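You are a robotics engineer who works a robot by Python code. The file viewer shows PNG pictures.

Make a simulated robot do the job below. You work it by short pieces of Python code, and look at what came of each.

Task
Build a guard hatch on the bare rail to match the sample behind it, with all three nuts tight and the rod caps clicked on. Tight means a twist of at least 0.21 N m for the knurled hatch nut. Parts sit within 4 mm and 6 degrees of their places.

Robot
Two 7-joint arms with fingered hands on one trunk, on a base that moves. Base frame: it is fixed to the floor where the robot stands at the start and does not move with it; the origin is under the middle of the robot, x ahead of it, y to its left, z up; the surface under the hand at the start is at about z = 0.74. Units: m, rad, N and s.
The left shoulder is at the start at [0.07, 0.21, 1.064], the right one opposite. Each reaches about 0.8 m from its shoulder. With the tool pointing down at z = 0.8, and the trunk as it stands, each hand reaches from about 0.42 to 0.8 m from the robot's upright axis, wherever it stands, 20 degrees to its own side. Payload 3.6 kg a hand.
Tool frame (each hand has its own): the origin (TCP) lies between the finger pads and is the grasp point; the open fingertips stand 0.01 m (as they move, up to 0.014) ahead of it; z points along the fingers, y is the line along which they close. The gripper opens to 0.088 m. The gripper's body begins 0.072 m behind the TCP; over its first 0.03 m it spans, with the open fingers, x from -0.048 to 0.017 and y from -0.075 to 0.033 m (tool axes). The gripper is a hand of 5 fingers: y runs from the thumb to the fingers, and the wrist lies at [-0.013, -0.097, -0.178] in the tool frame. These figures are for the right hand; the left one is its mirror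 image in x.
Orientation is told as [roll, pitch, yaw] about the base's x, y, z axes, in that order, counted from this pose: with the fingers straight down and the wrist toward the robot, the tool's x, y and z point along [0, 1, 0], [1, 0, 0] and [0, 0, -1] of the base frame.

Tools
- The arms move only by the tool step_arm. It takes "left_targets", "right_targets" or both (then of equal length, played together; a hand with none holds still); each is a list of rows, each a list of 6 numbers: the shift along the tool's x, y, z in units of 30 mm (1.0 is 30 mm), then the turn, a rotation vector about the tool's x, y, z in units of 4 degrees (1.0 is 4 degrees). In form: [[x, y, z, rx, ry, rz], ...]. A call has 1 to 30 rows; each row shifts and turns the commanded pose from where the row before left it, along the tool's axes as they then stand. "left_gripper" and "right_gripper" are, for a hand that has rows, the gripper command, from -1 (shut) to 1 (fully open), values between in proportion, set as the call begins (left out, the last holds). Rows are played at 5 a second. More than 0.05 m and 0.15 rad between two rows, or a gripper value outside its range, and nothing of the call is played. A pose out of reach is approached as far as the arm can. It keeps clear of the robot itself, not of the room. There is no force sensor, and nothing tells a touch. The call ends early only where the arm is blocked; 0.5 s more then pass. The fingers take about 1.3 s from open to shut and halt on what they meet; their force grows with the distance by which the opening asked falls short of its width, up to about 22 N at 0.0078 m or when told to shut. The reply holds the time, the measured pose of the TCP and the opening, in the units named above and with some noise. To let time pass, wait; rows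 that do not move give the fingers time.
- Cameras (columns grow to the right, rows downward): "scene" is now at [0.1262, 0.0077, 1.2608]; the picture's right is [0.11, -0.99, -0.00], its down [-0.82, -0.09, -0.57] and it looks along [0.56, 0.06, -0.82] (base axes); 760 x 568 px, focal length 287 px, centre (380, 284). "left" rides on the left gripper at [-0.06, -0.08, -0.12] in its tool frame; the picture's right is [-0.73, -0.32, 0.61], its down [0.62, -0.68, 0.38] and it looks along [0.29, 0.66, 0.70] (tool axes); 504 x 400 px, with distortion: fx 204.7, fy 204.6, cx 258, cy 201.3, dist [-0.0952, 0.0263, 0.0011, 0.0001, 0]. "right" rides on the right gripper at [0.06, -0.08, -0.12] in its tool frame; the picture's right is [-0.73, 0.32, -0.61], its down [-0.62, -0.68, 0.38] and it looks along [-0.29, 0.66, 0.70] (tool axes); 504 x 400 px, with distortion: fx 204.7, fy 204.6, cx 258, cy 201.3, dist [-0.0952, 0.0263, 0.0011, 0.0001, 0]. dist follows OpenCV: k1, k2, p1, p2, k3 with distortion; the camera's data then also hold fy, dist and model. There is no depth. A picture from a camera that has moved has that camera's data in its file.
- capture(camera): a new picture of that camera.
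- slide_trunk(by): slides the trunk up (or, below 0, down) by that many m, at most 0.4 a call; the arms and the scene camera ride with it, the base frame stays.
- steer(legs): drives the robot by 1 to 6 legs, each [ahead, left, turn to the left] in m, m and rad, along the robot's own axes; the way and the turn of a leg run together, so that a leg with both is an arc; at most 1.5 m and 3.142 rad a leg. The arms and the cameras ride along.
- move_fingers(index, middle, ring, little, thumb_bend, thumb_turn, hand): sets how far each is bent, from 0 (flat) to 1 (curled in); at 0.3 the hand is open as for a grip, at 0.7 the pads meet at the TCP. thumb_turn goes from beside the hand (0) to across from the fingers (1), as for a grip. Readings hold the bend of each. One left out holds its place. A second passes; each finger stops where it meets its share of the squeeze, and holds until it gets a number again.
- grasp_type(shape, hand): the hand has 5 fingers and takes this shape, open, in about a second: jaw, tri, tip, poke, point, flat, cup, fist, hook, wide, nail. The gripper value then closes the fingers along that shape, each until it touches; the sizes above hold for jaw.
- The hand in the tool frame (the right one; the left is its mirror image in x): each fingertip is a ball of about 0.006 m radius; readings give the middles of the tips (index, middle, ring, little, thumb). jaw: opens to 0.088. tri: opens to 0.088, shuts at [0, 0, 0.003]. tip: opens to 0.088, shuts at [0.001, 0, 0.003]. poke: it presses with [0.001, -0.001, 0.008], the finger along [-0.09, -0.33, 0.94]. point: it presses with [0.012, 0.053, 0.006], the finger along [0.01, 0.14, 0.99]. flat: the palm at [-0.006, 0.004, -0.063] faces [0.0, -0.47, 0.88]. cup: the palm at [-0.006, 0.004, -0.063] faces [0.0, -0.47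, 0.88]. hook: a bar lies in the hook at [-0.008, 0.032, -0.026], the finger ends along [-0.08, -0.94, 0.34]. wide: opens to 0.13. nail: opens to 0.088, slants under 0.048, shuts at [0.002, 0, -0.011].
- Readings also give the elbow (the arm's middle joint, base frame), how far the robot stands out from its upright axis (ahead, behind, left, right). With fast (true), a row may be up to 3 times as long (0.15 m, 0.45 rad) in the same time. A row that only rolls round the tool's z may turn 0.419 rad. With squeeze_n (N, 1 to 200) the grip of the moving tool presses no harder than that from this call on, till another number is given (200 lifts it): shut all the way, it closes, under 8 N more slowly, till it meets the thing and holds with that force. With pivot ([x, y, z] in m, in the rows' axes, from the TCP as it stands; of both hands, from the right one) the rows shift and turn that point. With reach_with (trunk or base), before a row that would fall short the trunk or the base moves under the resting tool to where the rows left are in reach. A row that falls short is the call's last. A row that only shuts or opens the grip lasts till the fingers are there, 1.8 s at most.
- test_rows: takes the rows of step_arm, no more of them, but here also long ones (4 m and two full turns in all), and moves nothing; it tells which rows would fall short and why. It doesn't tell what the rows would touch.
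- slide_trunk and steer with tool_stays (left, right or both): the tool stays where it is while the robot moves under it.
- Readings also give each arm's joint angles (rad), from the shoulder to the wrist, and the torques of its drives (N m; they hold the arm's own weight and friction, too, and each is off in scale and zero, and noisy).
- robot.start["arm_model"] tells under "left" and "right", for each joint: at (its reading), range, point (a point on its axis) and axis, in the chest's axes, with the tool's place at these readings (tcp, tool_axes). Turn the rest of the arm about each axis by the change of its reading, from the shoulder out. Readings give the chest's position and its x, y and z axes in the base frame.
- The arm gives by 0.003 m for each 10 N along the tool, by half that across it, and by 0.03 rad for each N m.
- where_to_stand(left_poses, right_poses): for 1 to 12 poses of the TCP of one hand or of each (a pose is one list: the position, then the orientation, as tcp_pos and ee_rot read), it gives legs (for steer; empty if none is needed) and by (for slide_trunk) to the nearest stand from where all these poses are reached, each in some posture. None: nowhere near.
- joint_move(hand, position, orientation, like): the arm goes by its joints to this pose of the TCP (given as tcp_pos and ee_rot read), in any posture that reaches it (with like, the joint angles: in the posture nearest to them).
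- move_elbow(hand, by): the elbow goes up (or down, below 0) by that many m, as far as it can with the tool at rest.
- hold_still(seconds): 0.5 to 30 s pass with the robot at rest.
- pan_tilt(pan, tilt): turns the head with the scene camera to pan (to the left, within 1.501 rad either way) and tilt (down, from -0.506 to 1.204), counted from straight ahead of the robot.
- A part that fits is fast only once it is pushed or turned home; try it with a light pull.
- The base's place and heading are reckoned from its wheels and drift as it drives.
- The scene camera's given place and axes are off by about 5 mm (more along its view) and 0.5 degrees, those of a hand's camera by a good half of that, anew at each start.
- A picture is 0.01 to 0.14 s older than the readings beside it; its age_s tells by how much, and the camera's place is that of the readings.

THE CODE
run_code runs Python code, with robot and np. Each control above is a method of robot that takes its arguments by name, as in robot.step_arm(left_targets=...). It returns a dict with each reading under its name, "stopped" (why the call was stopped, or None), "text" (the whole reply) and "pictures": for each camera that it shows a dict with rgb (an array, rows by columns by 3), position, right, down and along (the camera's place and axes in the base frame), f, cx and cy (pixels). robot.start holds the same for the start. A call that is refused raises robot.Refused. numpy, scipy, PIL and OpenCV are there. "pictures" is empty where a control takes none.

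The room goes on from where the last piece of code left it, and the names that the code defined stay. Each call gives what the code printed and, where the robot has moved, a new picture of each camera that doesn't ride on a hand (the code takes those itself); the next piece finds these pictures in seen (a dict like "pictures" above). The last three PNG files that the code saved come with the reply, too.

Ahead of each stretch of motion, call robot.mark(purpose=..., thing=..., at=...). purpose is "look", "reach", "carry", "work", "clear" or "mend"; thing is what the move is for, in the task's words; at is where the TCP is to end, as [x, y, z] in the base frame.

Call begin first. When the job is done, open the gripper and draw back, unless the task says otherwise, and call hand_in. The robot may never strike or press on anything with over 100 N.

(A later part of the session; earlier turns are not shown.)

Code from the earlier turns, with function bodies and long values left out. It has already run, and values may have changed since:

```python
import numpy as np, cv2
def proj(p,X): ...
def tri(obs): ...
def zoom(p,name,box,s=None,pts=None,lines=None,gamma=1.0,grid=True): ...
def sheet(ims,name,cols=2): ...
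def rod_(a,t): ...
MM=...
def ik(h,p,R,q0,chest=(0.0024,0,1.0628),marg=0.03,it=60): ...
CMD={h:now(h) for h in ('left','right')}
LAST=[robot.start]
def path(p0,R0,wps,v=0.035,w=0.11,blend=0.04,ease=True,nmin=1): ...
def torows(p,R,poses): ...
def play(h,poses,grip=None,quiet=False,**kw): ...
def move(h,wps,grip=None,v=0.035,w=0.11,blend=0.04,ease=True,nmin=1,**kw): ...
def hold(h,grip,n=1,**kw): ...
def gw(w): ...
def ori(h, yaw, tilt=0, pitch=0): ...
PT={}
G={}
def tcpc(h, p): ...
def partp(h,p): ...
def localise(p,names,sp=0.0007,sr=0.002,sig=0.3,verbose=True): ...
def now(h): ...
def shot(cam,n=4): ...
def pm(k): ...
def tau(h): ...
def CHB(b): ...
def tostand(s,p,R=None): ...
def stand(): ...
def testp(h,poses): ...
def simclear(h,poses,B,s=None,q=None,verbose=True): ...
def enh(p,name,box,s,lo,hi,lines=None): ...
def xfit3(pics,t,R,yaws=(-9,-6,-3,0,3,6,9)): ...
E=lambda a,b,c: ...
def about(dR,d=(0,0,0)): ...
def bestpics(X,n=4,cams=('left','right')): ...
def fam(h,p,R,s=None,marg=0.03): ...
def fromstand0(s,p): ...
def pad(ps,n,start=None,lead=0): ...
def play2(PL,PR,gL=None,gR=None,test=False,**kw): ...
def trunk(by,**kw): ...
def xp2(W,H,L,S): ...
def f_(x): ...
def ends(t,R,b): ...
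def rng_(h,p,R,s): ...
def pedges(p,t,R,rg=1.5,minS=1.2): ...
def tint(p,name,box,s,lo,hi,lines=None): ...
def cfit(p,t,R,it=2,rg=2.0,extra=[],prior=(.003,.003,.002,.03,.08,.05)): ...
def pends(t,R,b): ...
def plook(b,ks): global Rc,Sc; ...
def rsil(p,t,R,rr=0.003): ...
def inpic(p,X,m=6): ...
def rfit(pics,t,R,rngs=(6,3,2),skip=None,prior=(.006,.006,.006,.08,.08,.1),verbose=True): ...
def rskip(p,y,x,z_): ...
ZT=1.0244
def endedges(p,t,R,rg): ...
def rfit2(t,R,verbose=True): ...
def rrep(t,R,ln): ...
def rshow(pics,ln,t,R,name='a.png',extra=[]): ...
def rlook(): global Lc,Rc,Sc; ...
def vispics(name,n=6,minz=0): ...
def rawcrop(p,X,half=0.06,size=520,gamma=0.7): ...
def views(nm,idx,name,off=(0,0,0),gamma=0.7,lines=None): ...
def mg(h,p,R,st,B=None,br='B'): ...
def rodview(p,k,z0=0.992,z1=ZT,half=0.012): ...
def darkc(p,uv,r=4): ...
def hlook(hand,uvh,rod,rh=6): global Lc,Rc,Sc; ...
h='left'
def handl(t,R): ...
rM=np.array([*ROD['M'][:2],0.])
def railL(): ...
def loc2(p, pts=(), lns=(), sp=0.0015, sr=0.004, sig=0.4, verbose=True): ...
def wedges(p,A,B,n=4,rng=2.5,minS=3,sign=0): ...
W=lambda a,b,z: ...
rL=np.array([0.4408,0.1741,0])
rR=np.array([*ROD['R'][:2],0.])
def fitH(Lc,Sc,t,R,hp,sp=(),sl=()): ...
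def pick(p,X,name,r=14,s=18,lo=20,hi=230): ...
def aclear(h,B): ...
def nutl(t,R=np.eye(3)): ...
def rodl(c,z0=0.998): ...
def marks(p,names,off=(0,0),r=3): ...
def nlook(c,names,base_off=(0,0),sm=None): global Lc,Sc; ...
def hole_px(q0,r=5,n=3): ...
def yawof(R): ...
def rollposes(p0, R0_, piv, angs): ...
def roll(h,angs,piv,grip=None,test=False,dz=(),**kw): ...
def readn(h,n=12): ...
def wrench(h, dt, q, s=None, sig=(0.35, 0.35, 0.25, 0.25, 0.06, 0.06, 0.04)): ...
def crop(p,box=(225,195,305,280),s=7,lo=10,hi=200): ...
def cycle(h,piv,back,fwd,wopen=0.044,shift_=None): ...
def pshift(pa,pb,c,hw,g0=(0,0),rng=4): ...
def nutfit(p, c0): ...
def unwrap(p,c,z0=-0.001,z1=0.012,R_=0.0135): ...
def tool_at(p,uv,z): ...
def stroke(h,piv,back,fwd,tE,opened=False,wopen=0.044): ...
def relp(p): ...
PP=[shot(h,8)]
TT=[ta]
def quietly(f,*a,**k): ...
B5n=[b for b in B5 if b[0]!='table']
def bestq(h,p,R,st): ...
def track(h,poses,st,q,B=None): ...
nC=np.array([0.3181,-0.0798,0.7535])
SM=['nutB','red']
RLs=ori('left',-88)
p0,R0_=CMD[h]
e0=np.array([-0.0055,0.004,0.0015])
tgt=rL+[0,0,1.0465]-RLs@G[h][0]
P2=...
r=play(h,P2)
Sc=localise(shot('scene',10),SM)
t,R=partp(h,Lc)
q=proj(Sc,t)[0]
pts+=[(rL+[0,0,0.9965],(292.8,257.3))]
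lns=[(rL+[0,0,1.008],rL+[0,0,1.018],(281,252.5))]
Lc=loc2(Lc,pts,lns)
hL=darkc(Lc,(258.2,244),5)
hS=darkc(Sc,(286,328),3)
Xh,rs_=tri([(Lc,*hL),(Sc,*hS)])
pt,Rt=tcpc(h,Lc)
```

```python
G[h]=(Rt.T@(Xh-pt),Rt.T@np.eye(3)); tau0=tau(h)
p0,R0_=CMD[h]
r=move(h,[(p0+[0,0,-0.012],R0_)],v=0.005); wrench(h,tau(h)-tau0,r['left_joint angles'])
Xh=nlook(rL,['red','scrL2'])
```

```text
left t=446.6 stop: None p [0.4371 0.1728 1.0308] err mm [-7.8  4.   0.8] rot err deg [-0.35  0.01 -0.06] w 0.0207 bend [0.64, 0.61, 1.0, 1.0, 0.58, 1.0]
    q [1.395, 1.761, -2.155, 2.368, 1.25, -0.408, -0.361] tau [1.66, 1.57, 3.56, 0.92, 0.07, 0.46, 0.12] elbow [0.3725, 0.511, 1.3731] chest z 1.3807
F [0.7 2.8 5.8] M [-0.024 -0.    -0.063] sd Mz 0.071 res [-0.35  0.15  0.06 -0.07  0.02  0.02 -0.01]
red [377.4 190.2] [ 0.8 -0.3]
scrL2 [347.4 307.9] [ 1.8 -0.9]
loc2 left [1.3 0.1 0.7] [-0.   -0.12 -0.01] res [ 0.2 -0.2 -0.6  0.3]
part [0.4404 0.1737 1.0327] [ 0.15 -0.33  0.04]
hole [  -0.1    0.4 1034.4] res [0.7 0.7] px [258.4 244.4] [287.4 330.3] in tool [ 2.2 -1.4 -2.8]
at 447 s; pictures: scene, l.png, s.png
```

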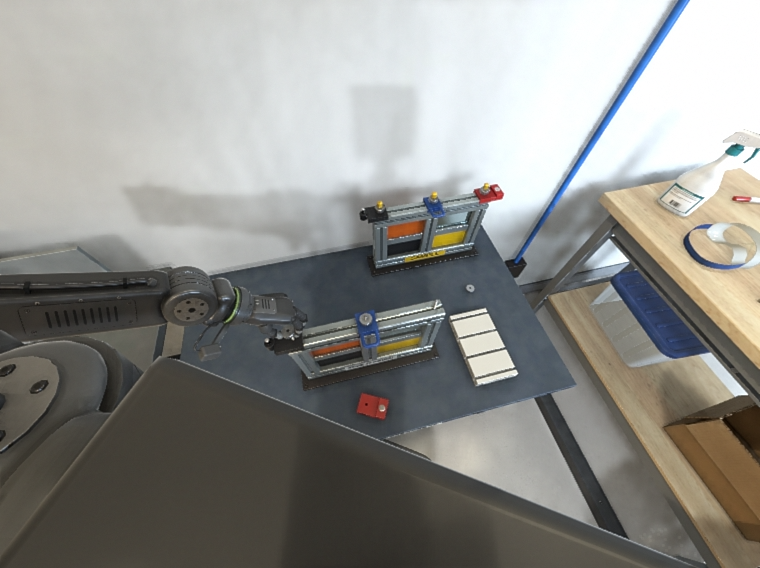

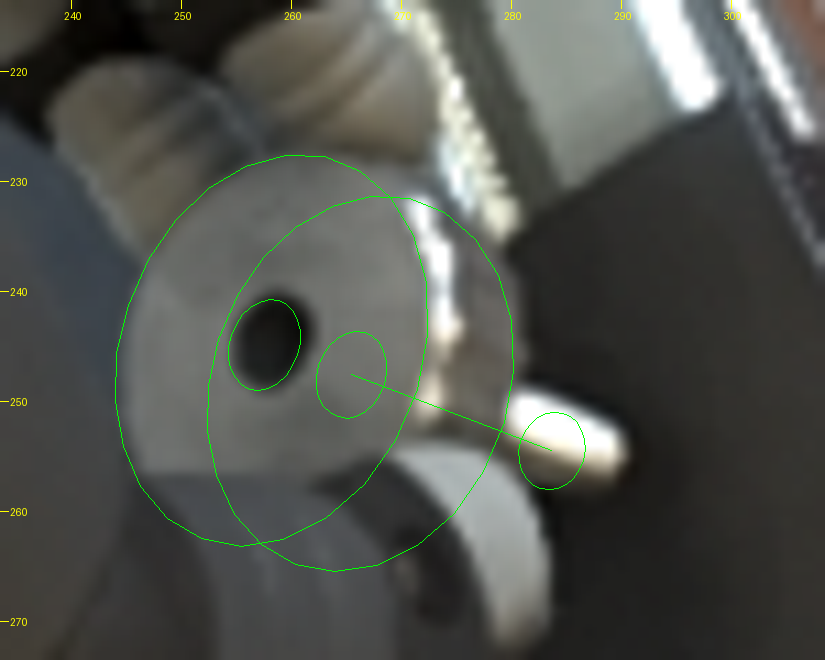

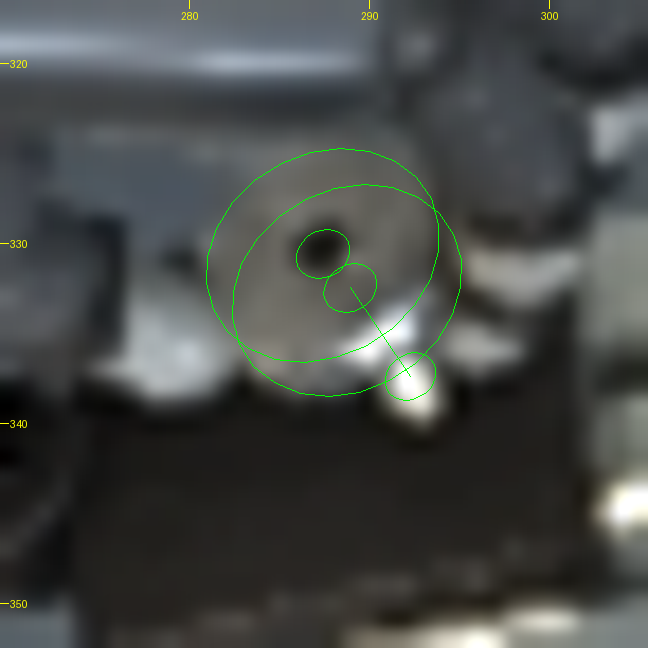

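```python
tau1=tau(h); p0,R0_=CMD[h]
r=move(h,[(p0+[0.0004,0,-0.012],R0_)],v=0.005); wrench(h,tau(h)-tau1,r['left_joint angles'])
Lc=shot('left',6); crop(Lc,(235,215,305,275),10,10,200).save('t.png')
```

```text
left t=447.8 stop: None p [0.4383 0.1729 1.019 ] err mm [-7.1  4.   1. ] rot err deg [-0.28  0.17 -0.04] w 0.0207 bend [0.64, 0.61, 1.0, 1.0, 0.58, 1.0]
    q [1.344, 1.712, -2.164, 2.334, 1.173, -0.349, -0.297] tau [2.24, 1.9, 3.66, 1.21, 0.07, 0.53, 0.1] elbow [0.3862, 0.5039, 1.3708] chest z 1.3821
F [-0.1 -0.8 -2.2] M [-0.009  0.009  0.032] sd Mz 0.071 res [ 0.31  0.13 -0.21  0.02 -0.01  0.01 -0.  ]
at 448 s; pictures: scene, t.png
```

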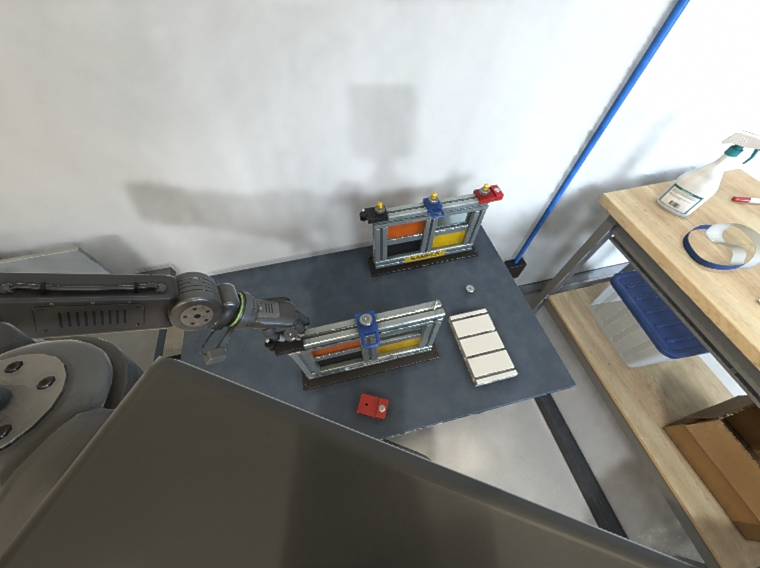

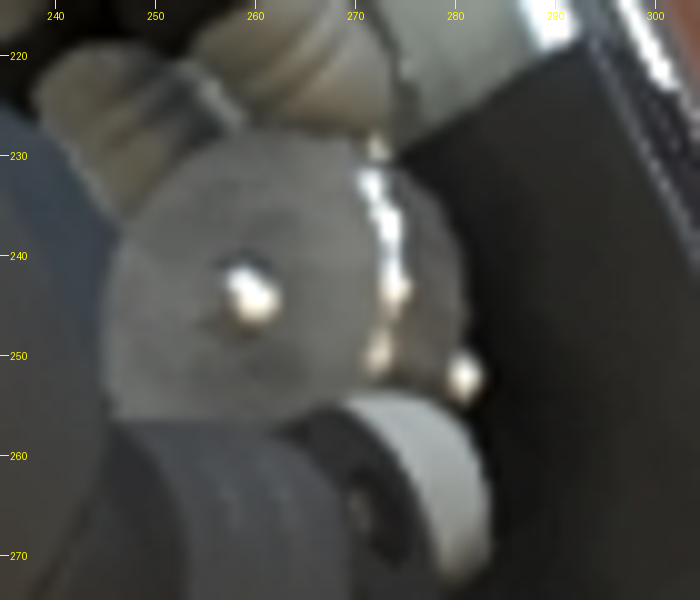

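```python
piv=np.array([0.0013,-0.0014,0])
f1=[0,0,3,8]+[12.5]*10+[6]; dz1=[0.0035,0.003,0.0015,0.0008]
print(sum(f1),roll(h,f1,piv,test=True,dz=dz1))
p0,R0_=CMD[h]; simclear(h,rollposes(p0-[0,0,0.0088],R0_,piv,f1),B5n)
```

```text
142.0 every row is in reach
[(0, 0.23, 27, 'palm/rodL'), (0, 0.23, 27, 'palm/rodL'), (0, 0.24, 27, 'palm/rodL'), (0, 0.28, 27, 'palm/rodL'), (0, 0.34, 27, 'palm/rodL'), (0, 0.39, 27, 'palm/rodL'), (0, 0.44, 27, 'palm/rodL'), (0, 0.45, 27, 'palm/rodL'), (0, 0.32, 27, 'palm/rodL'), (0, 0.2, 27, 'palm/rodL'), (0, 0.1, 27, 'palm/rodL'), (0, 0.04, 26, 'palm/rodL'), (0, 0.03, 26, 'palm/rodL'), (0, 0.03, 26, 'palm/rodL'), (0, 0.07, 26, 'palm/rodL')] 
 q [ 1.64  0.94 -2.37  2.03  1.76 -1.35 -2.44]
at 448 s; pictures: scene
```

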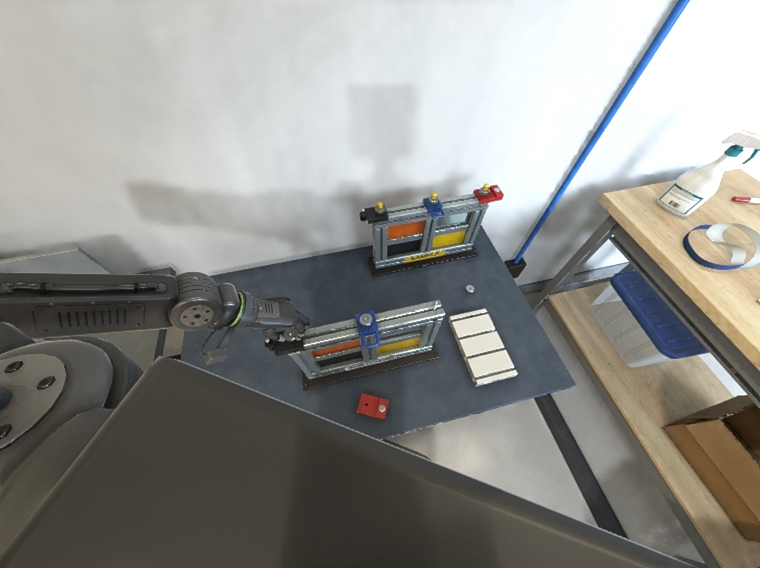

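```python
robot.mark(purpose='work',thing='nut',at=[float(rL[0]),float(rL[1]),1.010])
r=roll(h,f1,piv,dz=dz1); print(r['left_fingertips'],yawof(CMD[h][1])); pC=shot(h,8)
tl=tau(h); ql=LAST[0][h+'_joint angles']
r=hold(h,gw(0.044),2); x=wrench(h,tl-tau(h),ql); tE=tau(h); pE=shot(h,8); refL=pE
sheet([crop(p,(225,200,325,285),7,5,150) for p in (pC,pE)],'t.png',2)
for n in (150,160,170,180): print(n,roll(h,[-8]+[-(n-16)/9]*9+[-8],piv,test=True)[:120])
```

```text
left t=451.2 stop: None p [0.441  0.1789 1.0118] err mm [-5.7  6.7  2.6] rot err deg [-0.06  0.16  0.01] w 0.02 bend [0.64, 0.62, 1.0, 1.0, 0.58, 1.0]
    q [1.614, 0.988, -2.318, 2.077, 1.717, -1.388, -2.407] tau [7.19, -1.1, 3.04, 2.84, 1.5, 0.43, -0.25] elbow [0.5241, 0.3352, 1.368] chest z 1.3812
[[-0.0074, 0.0125, 0.0031], [0.0082, 0.0157, 0.0036], [0.0222, -0.004, -0.0552], [0.0319, -0.0047, -0.0598], [-0.0021, -0.019, 0.0017]] 130.0
left t=453.1 stop: None p [0.4383 0.1764 1.0109] err mm [-8.4  4.2  1.7] rot err deg [-0.03  0.17 -0.1 ] w 0.044 bend [0.5, 0.5, 0.95, 0.97, 0.5, 1.0]
    q [1.609, 0.981, -2.318, 2.075, 1.717, -1.384, -2.407] tau [9.32, 0.25, 3.95, 0.36, 0.36, -0.4, 0.12] elbow [0.5236, 0.331, 1.3658] chest z 1.3814
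F [7.6 3.1 3.6] M [-0.001 -0.006  0.193] sd Mz 0.055 res [ 0.41 -0.29 -0.29  0.01  0.    0.01  0.  ]
150 every row is in reach
160 every row is in reach
170 every row is in reach
180 every row is in reach
at 453 s; pictures: scene, t.png
```

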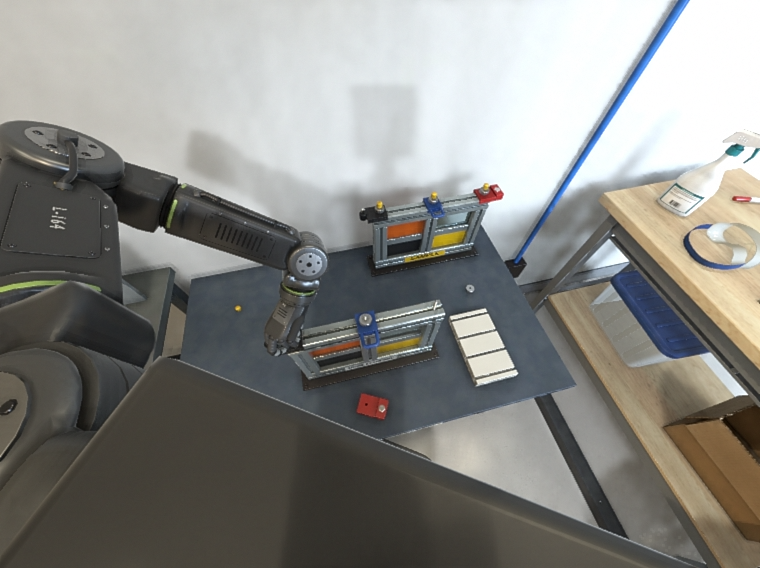

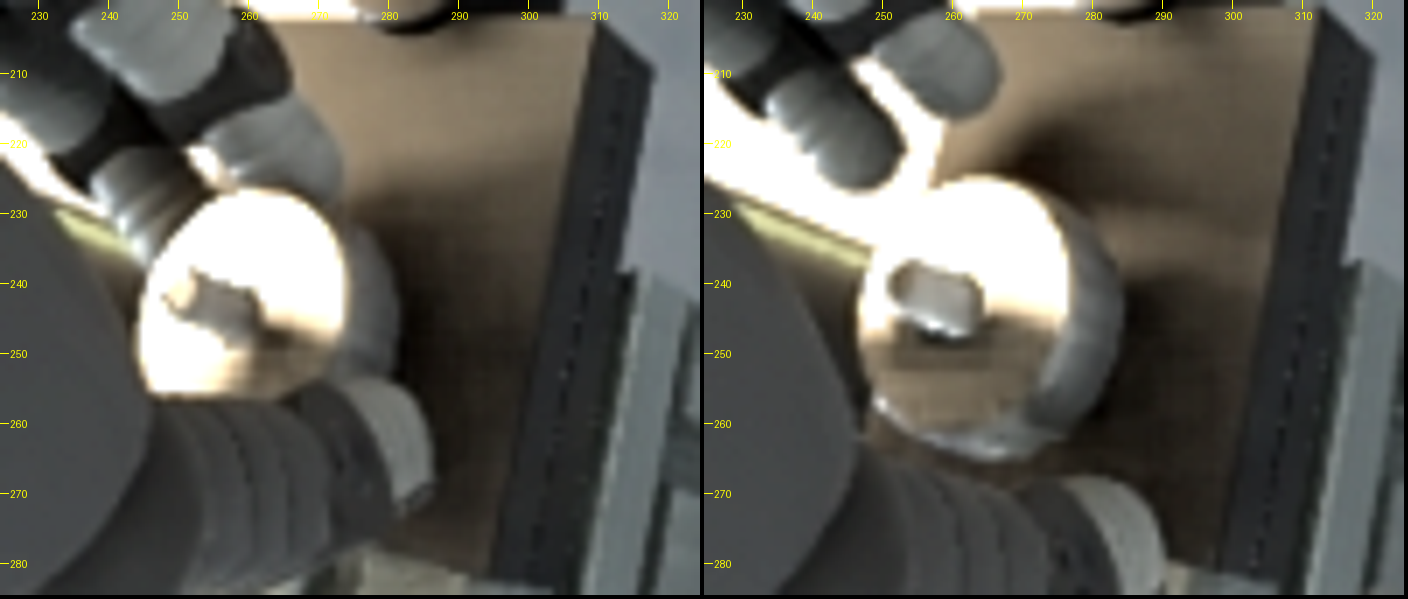

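```python
def relL(p):
    a=pshift(refL,p,(281,243),(4,10))[0]; b=pshift(refL,p,(315,213),(7,8))[0]; print('rim-plate',a-b,'plate',b); return (a-b)[0]
def backswing(h,angs,piv,dw):
    p0,R0_=CMD[h]; ps=rollposes(p0+np.array(dw),R0_,piv,angs[:1]); a=torows(p0,R0_,ps)
    # first row carries the small shift, the others are pure rolls about the pivot
    d=R0_.T@np.array(dw)/0.03; rows=[[float(d[0]),float(d[1]),float(d[2]),0.,0.,angs[0]/4]]+[[0.,0.,0.,0.,0.,x/4] for x in angs[1:]]
    r=robot.step_arm(**{h+'_targets':rows,'pivot':[float(x) for x in piv]}); LAST[0]=r; CMD[h]=rollposes(p0+np.array(dw),R0_,piv,angs)[-1]
    if r['stopped']: print('STOPPED',r['text'])
    return r
def stroke2(h,piv,back,fwd,dw=(0,0,0),wopen=0.044,rel=None):
    # starts and ends with open fingers
    r=backswing(h,back,piv,dw); pS=shot(h,4)
    hold(h,-1,1,quiet=True,squeeze_n=200); w0=LAST[0][h+'_width']
    r=quietly(roll,h,fwd,piv); tl=tau(h); ql=r[h+'_joint angles']; ft=np.array(r[h+'_fingertips'])*1000; pC=shot(h,4)
    print('t',r['time_s'],r['stopped'],'w',w0,r[h+'_width'],'thumb',ft[4],'index',ft[0],'q',np.round(ql,2))
    if r[h+'_width']<0.012: print('THUMB OFF'); return None,pS,pC,pC
    hold(h,gw(wopen),2,quiet=True); x=wrench(h,tl-tau(h),ql); pE=shot(h,6)
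    if rel: rel(pE)
    return x,pS,pC,pE
backL=[-8]+[-17.1]*9+[-8.1]; fwdL=[5,10]+[13.5]*11+[6.5]; print(sum(backL),sum(fwdL))
piv=np.array([0.0011,-0.0016,0]); cum=142; ims=[]
for i in range(3):
    x,pS,pC,pE=stroke2(h,piv,backL,fwdL,(0.0012,0.0006,0) if i==0 else (0,0,0),rel=relL); cum+=170
    ims+=[crop(p,(230,205,300,280),6,5,200) for p in (pS,pC,pE)]
    if x is None or x[5]>0.27: break
print(cum); sheet(ims,'t.png',3)
```

```text
-170.0 170.0
t 461.2 None w 0.0206 0.0166 thumb [ -1.1 -18.1   3.3] index [-7.6 12.8  3. ] q [ 1.58  0.99 -2.29  2.06  1.7  -1.4  -2.41]
F [ 0.7  4.1 -0.1] M [-0.052 -0.029  0.092] sd Mz 0.055 res [-0.54 -0.72  0.24 -0.34  0.02 -0.03  0.  ]
rim-plate [-0.13  1.1 ] plate [-1.98  0.69]
t 470.8 None w 0.0196 0.0156 thumb [ -1.  -18.3   2.7] index [-8.4 11.2  3.1] q [ 1.6   0.99 -2.3   2.07  1.71 -1.39 -2.41]
F [ 6.5  3.2 -0.9] M [-0.003  0.005  0.176] sd Mz 0.055 res [ 0.02 -0.01 -0.01 -0.03  0.    0.   -0.  ]
rim-plate [0.53 0.21] plate [-1.86  1.02]
t 480.8 None w 0.0181 0.016 thumb [ -0.3 -17.7   2.3] index [-8.6 12.9  2.9] q [ 1.57  1.   -2.27  2.07  1.7  -1.4  -2.4 ]
F [0.9 3.5 0.8] M [-0.001  0.008  0.008] sd Mz 0.055 res [-0.16  0.13  0.11 -0.03  0.   -0.   -0.  ]
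rim-plate [ 0.73 -0.25] plate [-1.77  0.55]
652
at 483 s; pictures: scene, t.png
```

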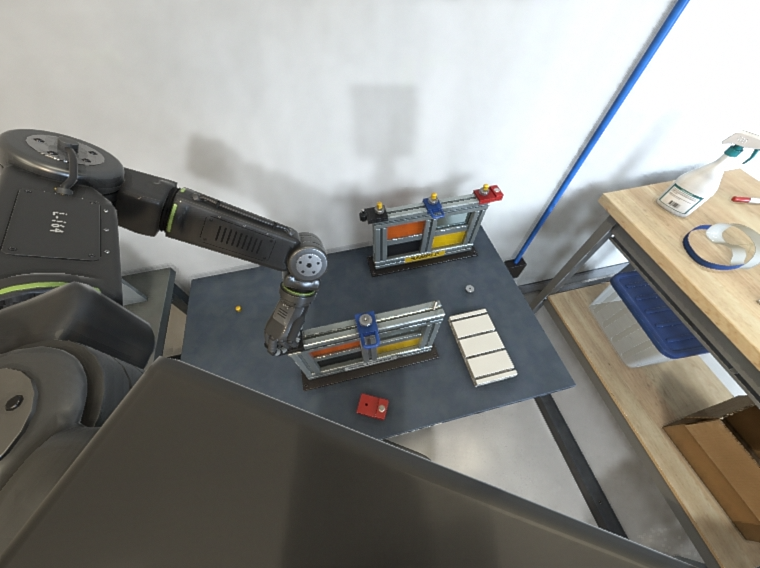

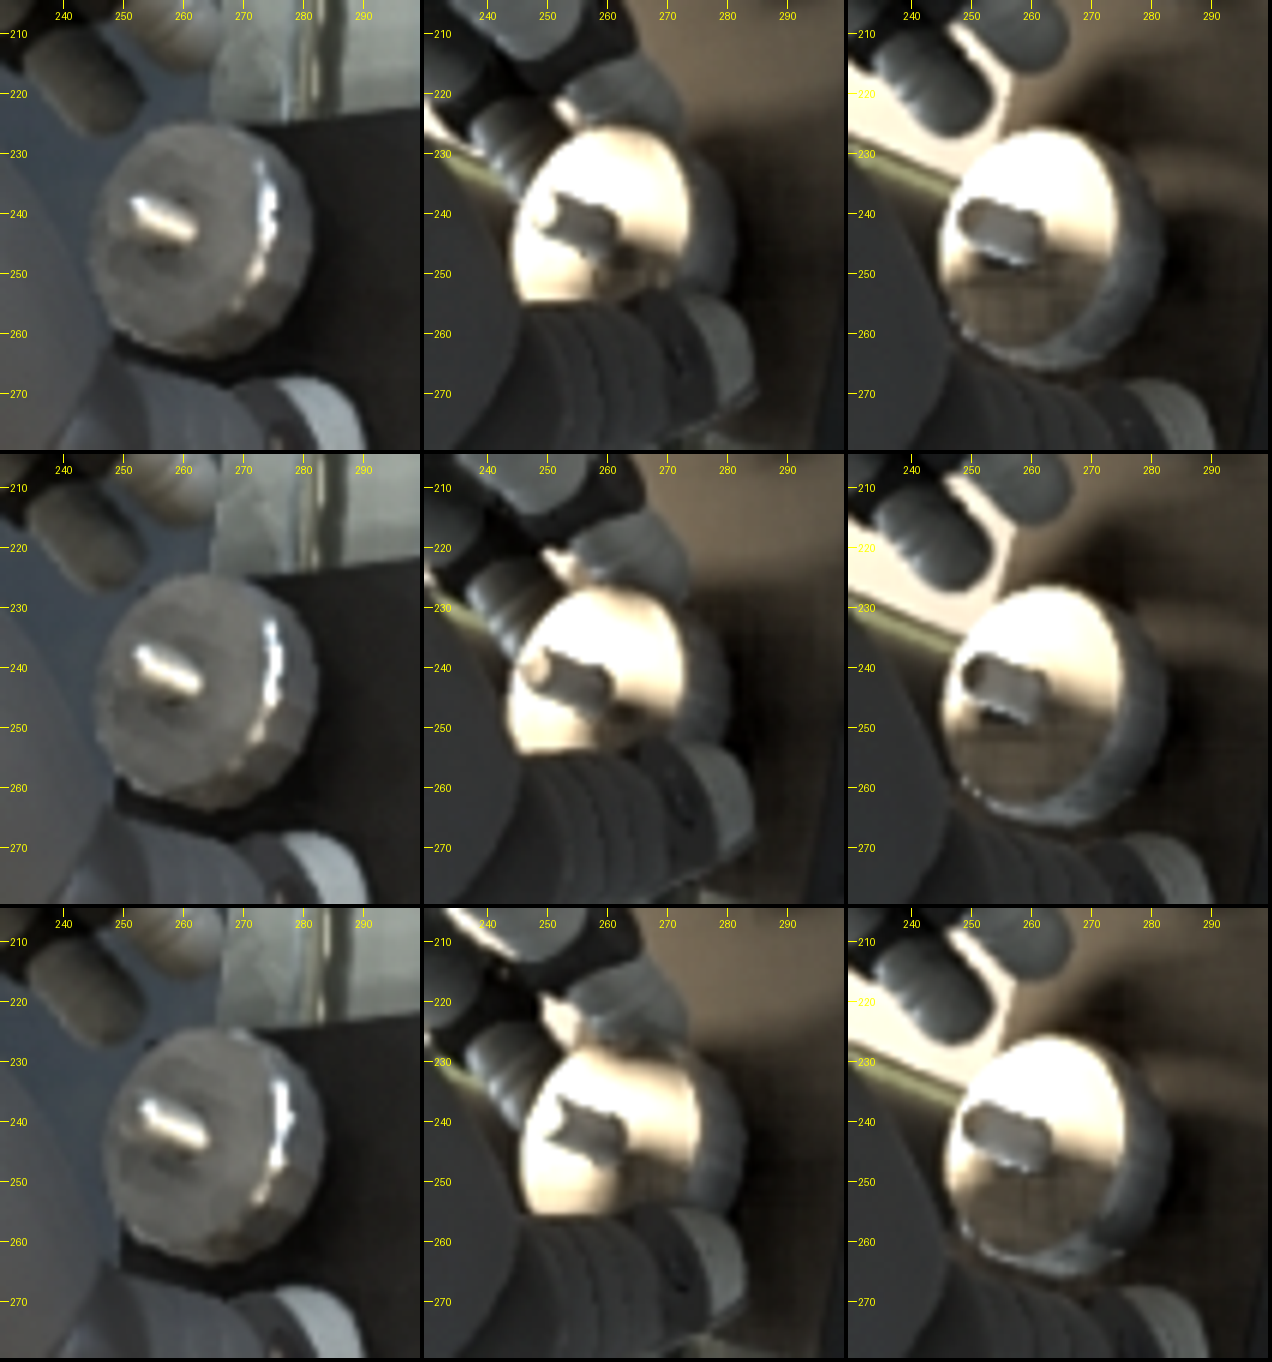

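```python
ims=[]
for i in range(4):
    x,pS,pC,pE=stroke2(h,piv,backL,fwdL,(0,0,-0.0005) if i<3 else (0,0,0),rel=relL); cum+=170
    ims+=[crop(p,(230,205,300,280),5,5,200) for p in (pS,pC,pE)]
    if x is None or x[5]-0.015*x[0]>0.22: break
print(cum,now(h)[0]); sheet(ims,'t.png',3)
```

```text
t 490.8 None w 0.018 0.0167 thumb [ -1.4 -18.1   2.2] index [-7.1 11.9  2.8] q [ 1.59  1.   -2.3   2.07  1.71 -1.39 -2.42]
F [8.5 3.7 0.7] M [-0.011 -0.012  0.101] sd Mz 0.055 res [ 0.23 -0.39 -0.19 -0.06  0.01  0.    0.  ]
rim-plate [1.17 0.51] plate [-1.65  0.71]
t 500.9 None w 0.0199 0.018 thumb [ -1.4 -17.8   2.8] index [-8.  13.4  2.7] q [ 1.61  0.98 -2.33  2.07  1.72 -1.38 -2.42]
F [-2.1  3.9 -2.5] M [-0.038  0.03   0.022] sd Mz 0.055 res [ 0.05 -0.26 -0.07 -0.35  0.03 -0.   -0.01]
rim-plate [1.59 0.81] plate [-2.73  0.42]
t 510.9 None w 0.0205 0.0178 thumb [ -1.1 -18.8   2. ] index [-8.3 12.9  3. ] q [ 1.58  0.99 -2.29  2.06  1.7  -1.39 -2.41]
F [ 5.3  3.1 -0.3] M [ 0.001 -0.018  0.117] sd Mz 0.055 res [ 0.66 -0.48 -0.46  0.05  0.    0.01  0.01]
rim-plate [1.66 0.16] plate [-2.43  0.09]
t 520.9 None w 0.0216 0.0172 thumb [  1.7 -18.    2.3] index [-7.6 13.2  3.4] q [ 1.57  0.99 -2.27  2.07  1.7  -1.41 -2.4 ]
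F [ 1.   4.  -2.3] M [ 0.003 -0.054  0.061] sd Mz 0.055 res [-0.13 -0.41  0.03  0.13 -0.02 -0.01  0.02]
rim-plate [1.98 1.22] plate [-2.2   0.36]
1332 [0.4405 0.1773 1.009 ]
at 523 s; pictures: scene, t.png
```

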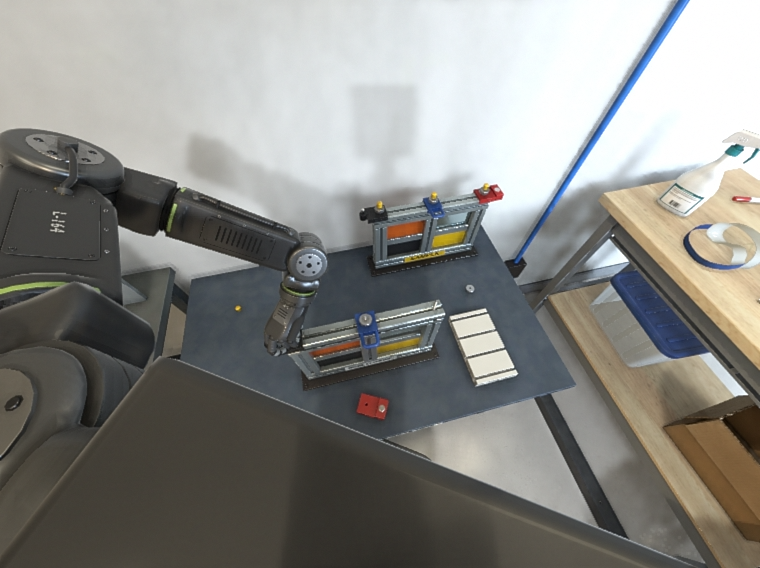

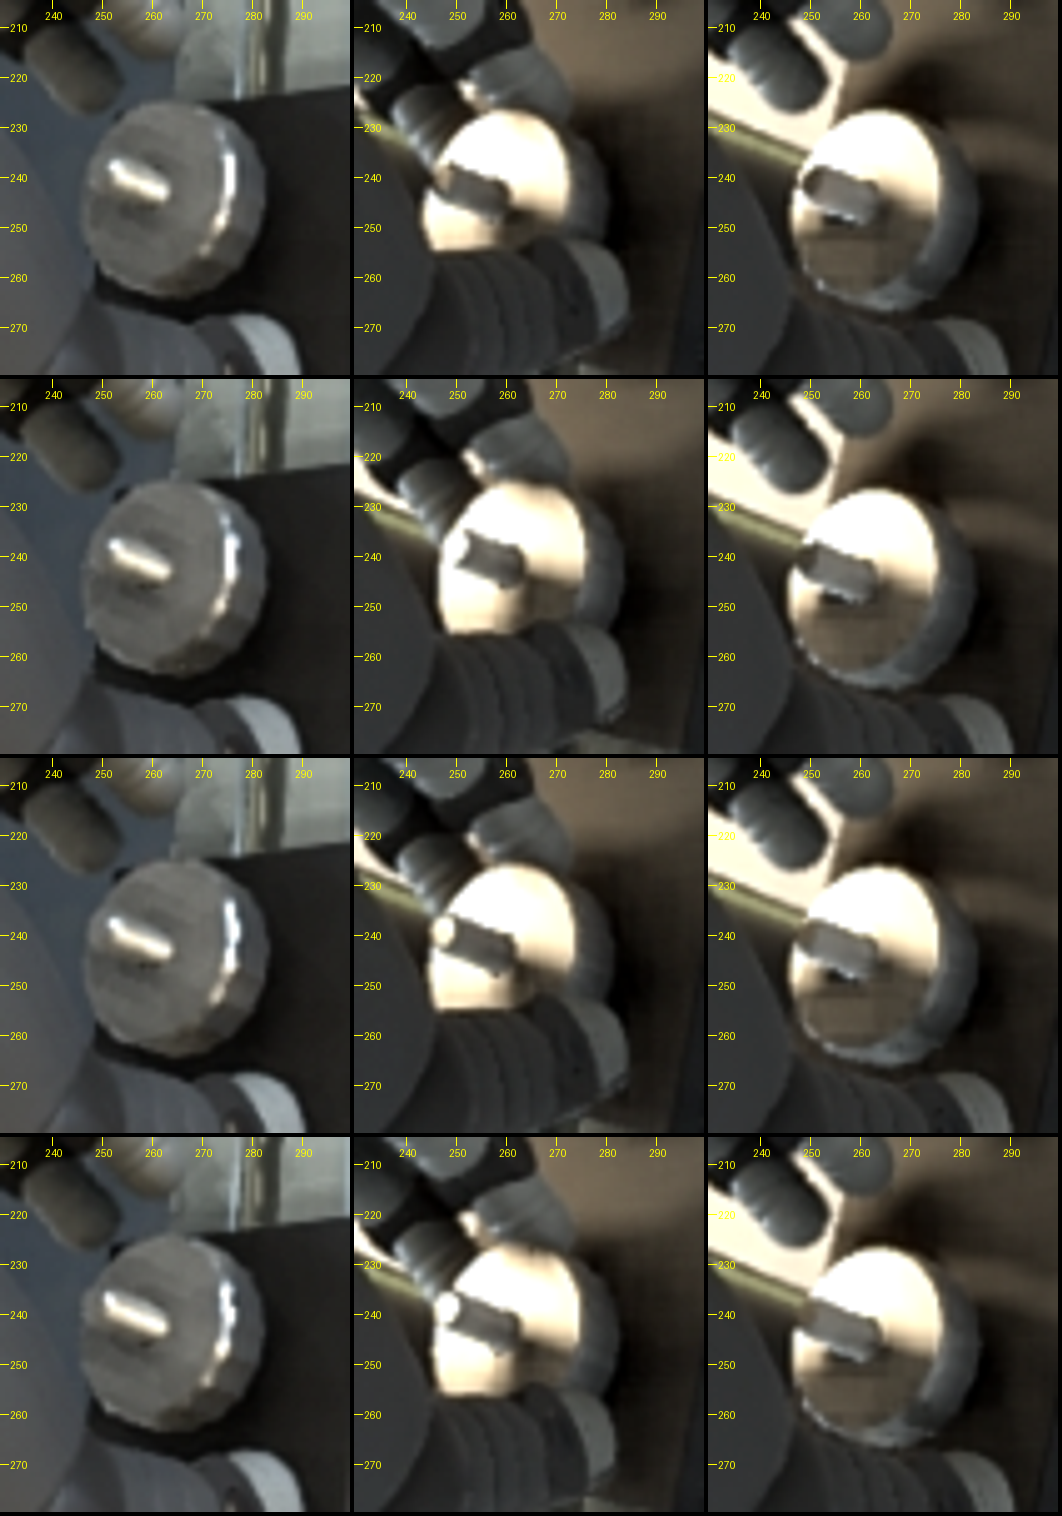

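```python
D=np.array([
[2.838,0.407,-2.138,2.087,1.915,-1.349,1.281,7.41,-0.13,2.53,-4.93,-0.38,-0.16,0.12],
[1.108,1.03,-1.957,1.485,2.377,-0.44,-1.339,9.48,3.5,4.28,-0.31,0.17,0.0,0.11],
[0.911,0.925,-1.817,1.295,2.443,-0.454,-1.492,9.31,4.38,4.04,-0.46,0.32,-0.09,0.04],
[1.848,0.819,-2.051,1.929,2.349,-1.271,-1.517,11.01,-0.4,5.33,-1.02,0.41,-0.14,0.05],
[1.091,0.784,-1.847,1.154,1.859,-0.248,-0.496,12.73,3.47,4.47,-0.68,0.07,0.48,0.12],
[0.922,0.688,-1.667,0.96,1.955,-0.286,-0.719,11.93,3.37,4.32,-0.51,0.22,0.25,0.05],
[1.881,0.501,-2.281,1.852,2.265,-1.375,-2.344,12.76,-0.07,4.78,-1.41,0.36,-0.38,0.08],
[1.73,1.192,-2.136,2.428,0.976,-0.658,0.497,7.49,-0.31,4.96,0.64,-0.1,0.31,0.11],
[1.686,1.194,-2.103,2.414,0.972,-0.658,0.482,8.33,0.17,5.01,0.54,0.01,0.33,0.03],
[1.651,1.206,-2.056,2.412,1.002,-0.67,0.454,7.4,0.4,5.03,0.46,-0.12,0.41,0.12],
[1.658,0.403,-2.363,1.688,2.166,-1.222,-2.402,12.91,0.07,4.1,-0.89,0.29,-0.32,0.08],
[0.813,0.962,-1.587,2.361,0.157,-1.389,1.55,7.95,2.77,3.99,2.35,-0.34,-0.07,0.03],
[1.655,0.503,-2.22,1.756,2.098,-1.347,-2.325,12.26,0.66,4.4,-0.53,0.28,-0.3,0.13],
[1.447,1.031,-2.131,2.07,1.552,-0.435,-0.585,9.81,0.53,4.7,0.92,0.13,0.28,0.1],
[0.777,0.539,-1.759,2.112,0.058,-1.199,1.244,7.82,0.08,3.88,2.63,-0.37,0.06,0.09],
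[0.415,0.278,-1.634,1.489,-0.244,-1.311,1.819,5.67,-1.82,1.94,2.89,-0.39,-0.19,0.09],
[0.374,0.197,-1.632,1.244,-0.307,-1.164,1.892,5.51,-2.24,1.99,2.25,-0.4,-0.08,0.13],
[1.408,1.791,-2.128,2.396,1.285,-0.45,-0.38,2.39,2.09,4.06,1.67,0.14,0.38,0.12],
[1.609,0.981,-2.318,2.075,1.717,-1.384,-2.407,9.32,0.25,3.95,0.36,0.36,-0.4,0.12],
[1.768,1.232,-2.028,2.4,1.339,-0.691,0.117,7.67,-0.55,5.12,0.13,0.0,0.59,0.15],
[1.344,1.712,-2.164,2.334,1.173,-0.349,-0.297,2.24,1.9,3.66,1.21,0.07,0.53,0.1]])
def gregr(h,q):
    m=MM[h];R=np.eye(3);t=np.zeros(3);pts=[];axs=[];Rs=[]
    for i in range(7):
        pts.append(R@m['pt'][i]+t);axs.append(R@m['ax'][i])
        Ri=rod_(m['ax'][i],q[i]-m['at'][i]); t=t+R@(m['pt'][i]-Ri@m['pt'][i]); R=R@Ri; Rs.append(R)
    g=np.array([0,0,9.81]); Y=np.zeros((7,35))
    for j in range(7):
        for i in range(j,7):
            Y[j,4*i]=axs[j]@np.cross(pts[i]-pts[j],g)
            for k in range(3): Y[j,4*i+1+k]=axs[j]@np.cross(Rs[i][:,k],g)
        Y[j,28+j]=1
    return Y
GS=np.array([0.4,0.4,0.25,0.25,0.06,0.06,0.035]); GP={}
def gfit(h,D):
    A=np.vstack([gregr(h,d[:7])/GS[:,None] for d in D]); b=np.concatenate([d[7:]/GS for d in D])
    pr=np.r_[np.tile([2,0.1,0.1,0.1],7),[0.7,0.7,0.4,0.4,0.15,0.15,0.15]]
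    GP[h]=np.linalg.lstsq(np.r_[A,np.diag(1/pr)],np.r_[b,np.zeros(35)],rcond=None)[0]
    print('rms',np.round(np.sqrt(np.mean([(d[7:]-gregr(h,d[:7])@GP[h])**2 for d in D],0)),3))
gfit('left',D)
def load(h,tl=None,q=None):
    q=np.array(LAST[0][h+'_joint angles'] if q is None else q); tl=tau(h) if tl is None else np.array(tl); return wrench(h,tl-gregr(h,q)@GP[h],q)
load(h)
print('running:'); load(h,[8.91,-0.86,5.85,0.43,-0.02,0.59,0.02],[1.7,1.196,-2.096,2.36,1.237,-0.607,0.112]); load(h,[8.98,-1.03,5.61,-0.12,0.19,0.55,0.03],[1.721,1.173,-2.107,2.302,1.501,-0.604,-0.25]); load(h,[8.62,-1.48,5.46,0.64,0.19,0.88,0.09],[1.693,1.196,-2.091,2.358,1.232,-0.606,0.115]); load(h,[9.08,-1.33,5.59,0.24,0.3,0.86,0.03],[1.716,1.171,-2.101,2.297,1.504,-0.6,-0.255])
print('tight M:'); 
for k in range(6):
    pt,Rt=tcpc(h,PP[k]); a,b=tostand(stand(),pt,Rt); qk,_=ik(h,a,b,np.array([1.447,1.031,-2.131,2.07,1.552,-0.435,-0.585]),CHB((0,0,0.32)),0.03,30); load(h,TT[k],qk)
```

```text
rms [0.371 0.373 0.143 0.178 0.047 0.067 0.034]
F [-0.2 -0.1  0.1] M [-0.013  0.022 -0.005] sd Mz 0.055 res [ 0.27 -0.09 -0.18 -0.14  0.02  0.01 -0.01]
running:
F [ 0.3 -0.1 -2.2] M [ 0.03  -0.008  0.109] sd Mz 0.071 res [ 0.06 -0.36  0.1  -0.07  0.01 -0.02  0.  ]
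F [ 0.4  0.2 -1.1] M [ 0.007 -0.06   0.101] sd Mz 0.070 res [ 0.12 -0.34  0.01 -0.38  0.07 -0.01 -0.02]
F [-0.8  2.3 -0.4] M [ 0.022 -0.048  0.083] sd Mz 0.071 res [ 0.32 -0.36 -0.04 -0.3   0.06 -0.01 -0.01]
F [ 0.   2.2 -0.6] M [-0.016 -0.064  0.127] sd Mz 0.070 res [ 0.29 -0.15 -0.17 -0.42  0.09  0.01 -0.03]
tight M:
F [ 1.2  1.7 -0.5] M [-0.058 -0.021  0.044] sd Mz 0.068 res [-0.39  0.39  0.1  -0.26  0.1   0.02 -0.05]
F [ 0.8  1.9 -1.5] M [-0.019 -0.038  0.136] sd Mz 0.067 res [-0.15 -0.05  0.11 -0.29  0.07 -0.01 -0.03]
F [ 1.5  0.9 -1.5] M [-0.013 -0.047  0.148] sd Mz 0.065 res [-0.45 -0.08  0.33 -0.34  0.06 -0.02 -0.02]
F [ 1.1  2.2 -1.7] M [-0.014 -0.054  0.267] sd Mz 0.064 res [-0.63 -0.11  0.46 -0.4   0.06 -0.03 -0.02]
F [ 0.1  3.  -1.3] M [-0.016 -0.031  0.223] sd Mz 0.062 res [-0.35 -0.07  0.23 -0.27  0.04 -0.02 -0.01]
F [-1.7  2.3 -1.3] M [-0.042 -0.041  0.32 ] sd Mz 0.062 res [-0.49 -0.03  0.27 -0.44  0.07 -0.02 -0.02]
at 523 s; pictures: none, as the robot has not moved
```

```python
def fine(h,piv,steps,PP=None,lim=0.24):
    out=[]
    for st_ in steps:
        r=quietly(roll,h,st_,piv); ft=np.array(r[h+'_fingertips'])*1000
        print(round(yawof(CMD[h][1])),'w',r[h+'_width'],'thumb',ft[4],end=' '); x=load(h); out.append(x)
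        if PP is not None: PP.append(shot(h,6))
        if x[5]-0.012*x[0]*(1 if h=='left' else 1)>lim or ft[4][0]*(1 if h=='left' else 1)<-4.5 or r[h+'_width']<0.013: return True,out
    return False,out
r=backswing(h,backL,piv,(0,0,0)); hold(h,-1,1,quiet=True,squeeze_n=200); load(h)
PPL=[shot(h,6)]
done,out=fine(h,piv,[[5,10,13,13,13,13,13,10],[6,9,8,4],[6,9,8,4],[6,9,7,4]],PPL); print(done)
sheet([crop(p,(238,218,292,272),8,5,200) for p in PPL],'t.png',3)
```

```text
F [-0.1  1.1 -0. ] M [-0.022 -0.047  0.064] sd Mz 0.065 res [-0.25  0.51  0.19 -0.23  0.02  0.05 -0.01]
-150 w 0.0168 thumb [  0.  -17.2   2.2] F [-3.5  2.2 -0.5] M [-0.025 -0.041  0.073] sd Mz 0.057 res [ 0.12 -0.46 -0.   -0.33  0.02 -0.02 -0.  ]
-177 w 0.0162 thumb [ -3.1 -18.4   3.6] F [-2.2  3.  -0.9] M [-0.067 -0.007  0.073] sd Mz 0.055 res [ 0.19 -0.43 -0.14 -0.56  0.05 -0.02 -0.01]
156 w 0.0169 thumb [ -0.7 -18.3   1.2] F [ 0.8  4.1 -1.4] M [-0.06   0.021  0.094] sd Mz 0.055 res [ 0.3  -0.36 -0.22 -0.5   0.04 -0.01 -0.02]
130 w 0.0164 thumb [ -0.1 -18.4   2.1] F [ 1.   3.6 -2.8] M [-0.035  0.024  0.069] sd Mz 0.055 res [ 0.23 -0.33 -0.18 -0.31  0.03 -0.   -0.01]
False
at 535 s; pictures: scene, t.png
```

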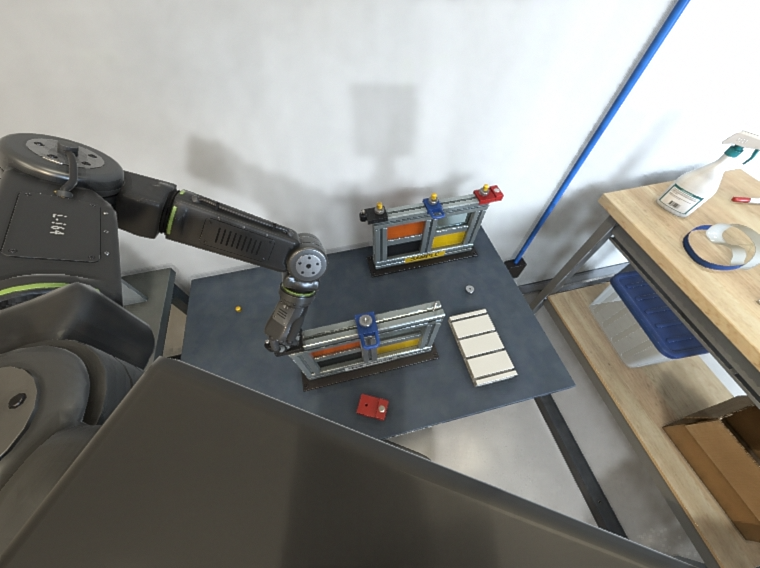

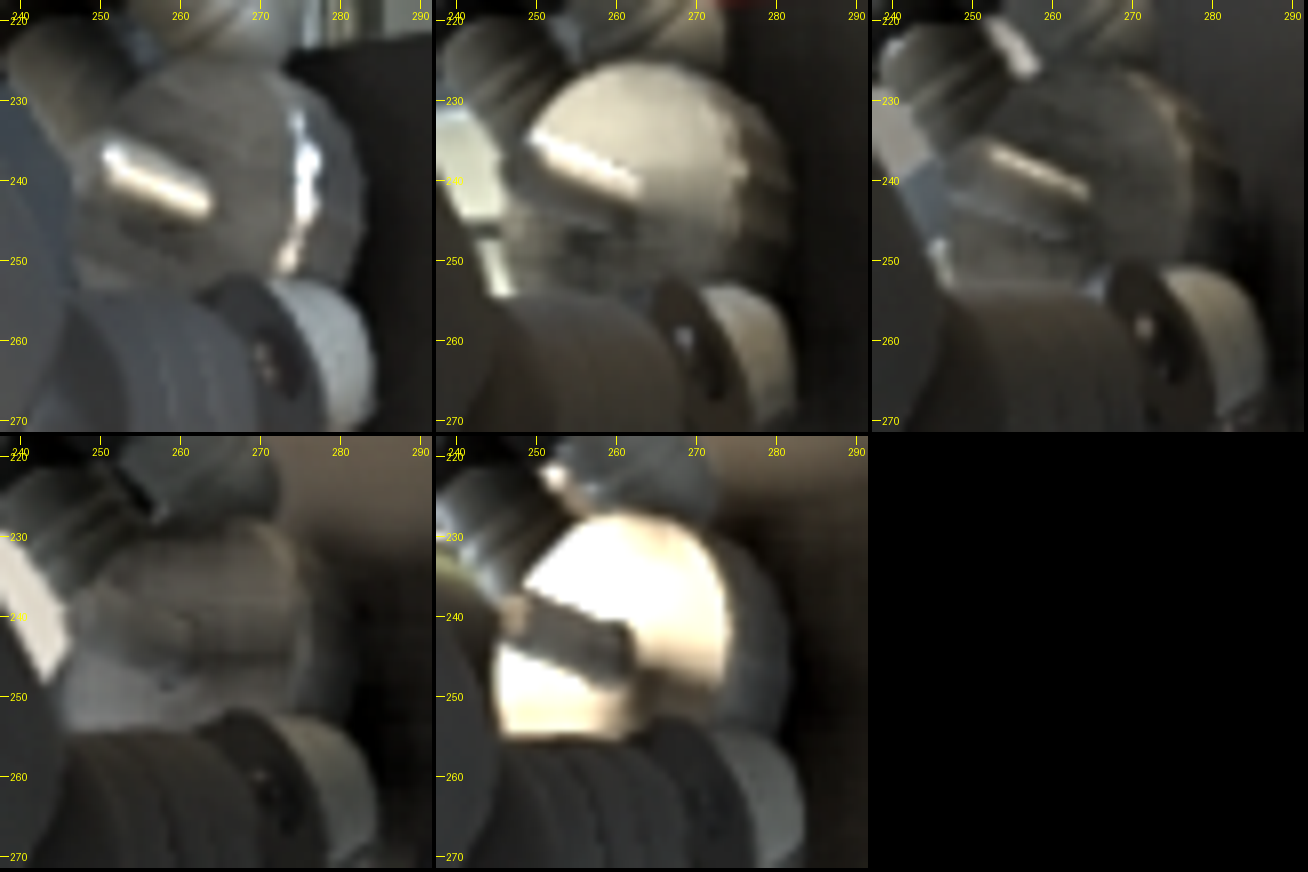

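```python
cum=1502
hold(h,gw(0.044),2,quiet=True); relL(shot(h,6))
r=backswing(h,backL,piv,(0,0,0)); hold(h,-1,1,quiet=True,squeeze_n=200); load(h)
PPL=[shot(h,6)]
done,out=fine(h,piv,[[6,9,9,4.3]]*6,PPL,lim=0.19); print(done)
sheet([crop(p,(238,218,292,272),7,5,200) for p in PPL],'t.png',4)
```

```text
rim-plate [2.19 0.95] plate [-3.32  0.74]
F [ 0.4 -1.2 -1.3] M [-0.009 -0.031  0.066] sd Mz 0.065 res [-0.31  0.25  0.22 -0.15  0.02  0.03 -0.  ]
-88 w 0.0173 thumb [ -1.  -16.8   1.8] F [-0.4  2.2  4.1] M [-0.017 -0.021  0.123] sd Mz 0.072 res [-0.14  0.03  0.06 -0.17  0.07  0.01 -0.03]
-117 w 0.0182 thumb [ -1.7 -16.9   2.1] F [0.5 1.2 1.2] M [-0.047  0.036  0.119] sd Mz 0.060 res [-0.66  0.4   0.09 -0.06  0.05  0.03 -0.03]
-145 w 0.0177 thumb [ -1.7 -16.9   2.1] F [-1.7  1.5 -0.7] M [-0.04  -0.05   0.212] sd Mz 0.057 res [-0.12 -0.53  0.13 -0.47  0.04 -0.03 -0.01]
True
at 545 s; pictures: scene, t.png
```

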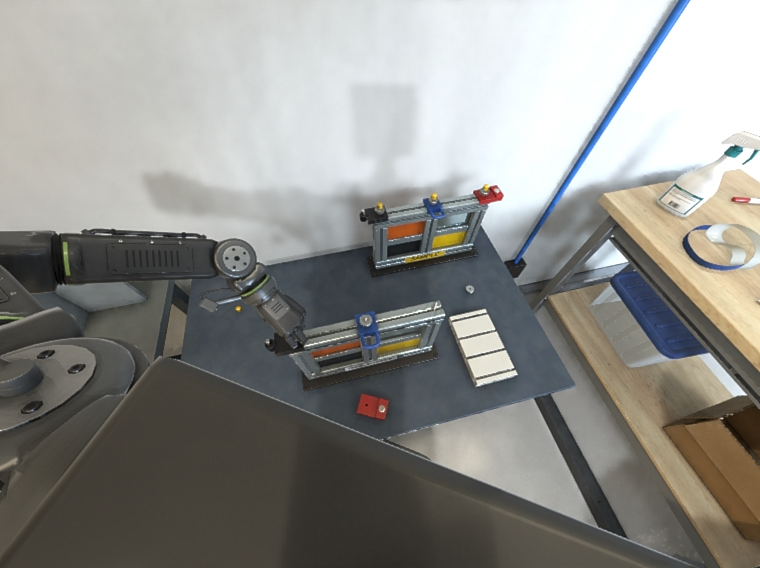

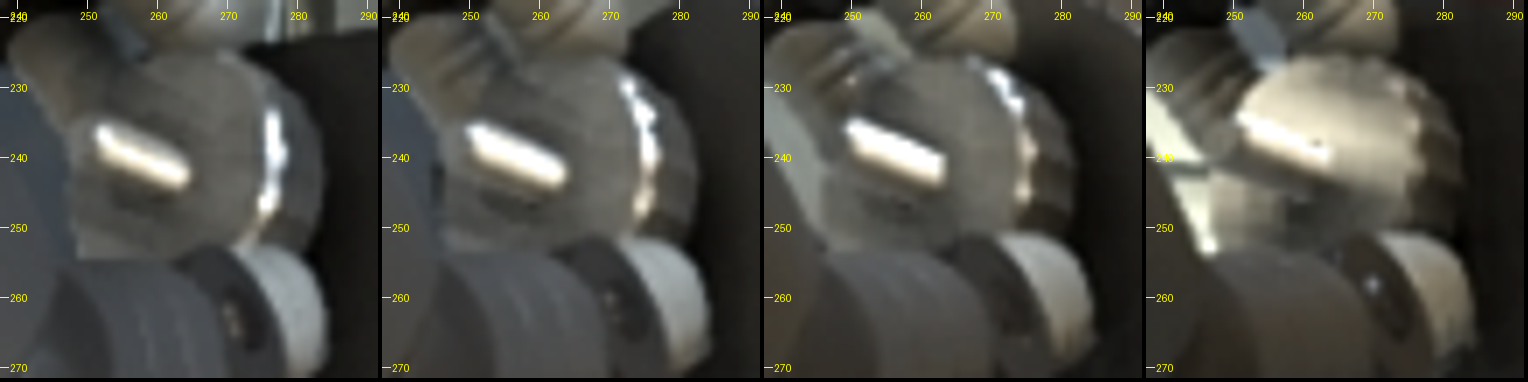

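```python
PPL=[PPL[-1]]
done,out=fine(h,piv,[[7]]*5,PPL,lim=0.42); print(done)
sheet([crop(p,(238,218,292,272),8,5,140) for p in PPL],'t.png',3)
```

```text
-152 w 0.0177 thumb [ -1.  -17.    2.7] F [-3.3  1.   0.8] M [-0.038 -0.033  0.336] sd Mz 0.057 res [ 0.05 -0.41  0.   -0.39  0.03 -0.02 -0.01]
-159 w 0.0178 thumb [ -1.  -17.    2.7] F [-3.2  2.   0.8] M [-0.019 -0.026  0.374] sd Mz 0.056 res [-0.01 -0.33  0.04 -0.23  0.01 -0.02  0.  ]
-166 w 0.0177 thumb [  0.1 -17.9   2.4] F [-3.2  2.  -1.3] M [-0.009 -0.039  0.462] sd Mz 0.056 res [ 0.17 -0.46 -0.03 -0.18  0.   -0.02  0.01]
True
at 547 s; pictures: scene, t.png
```

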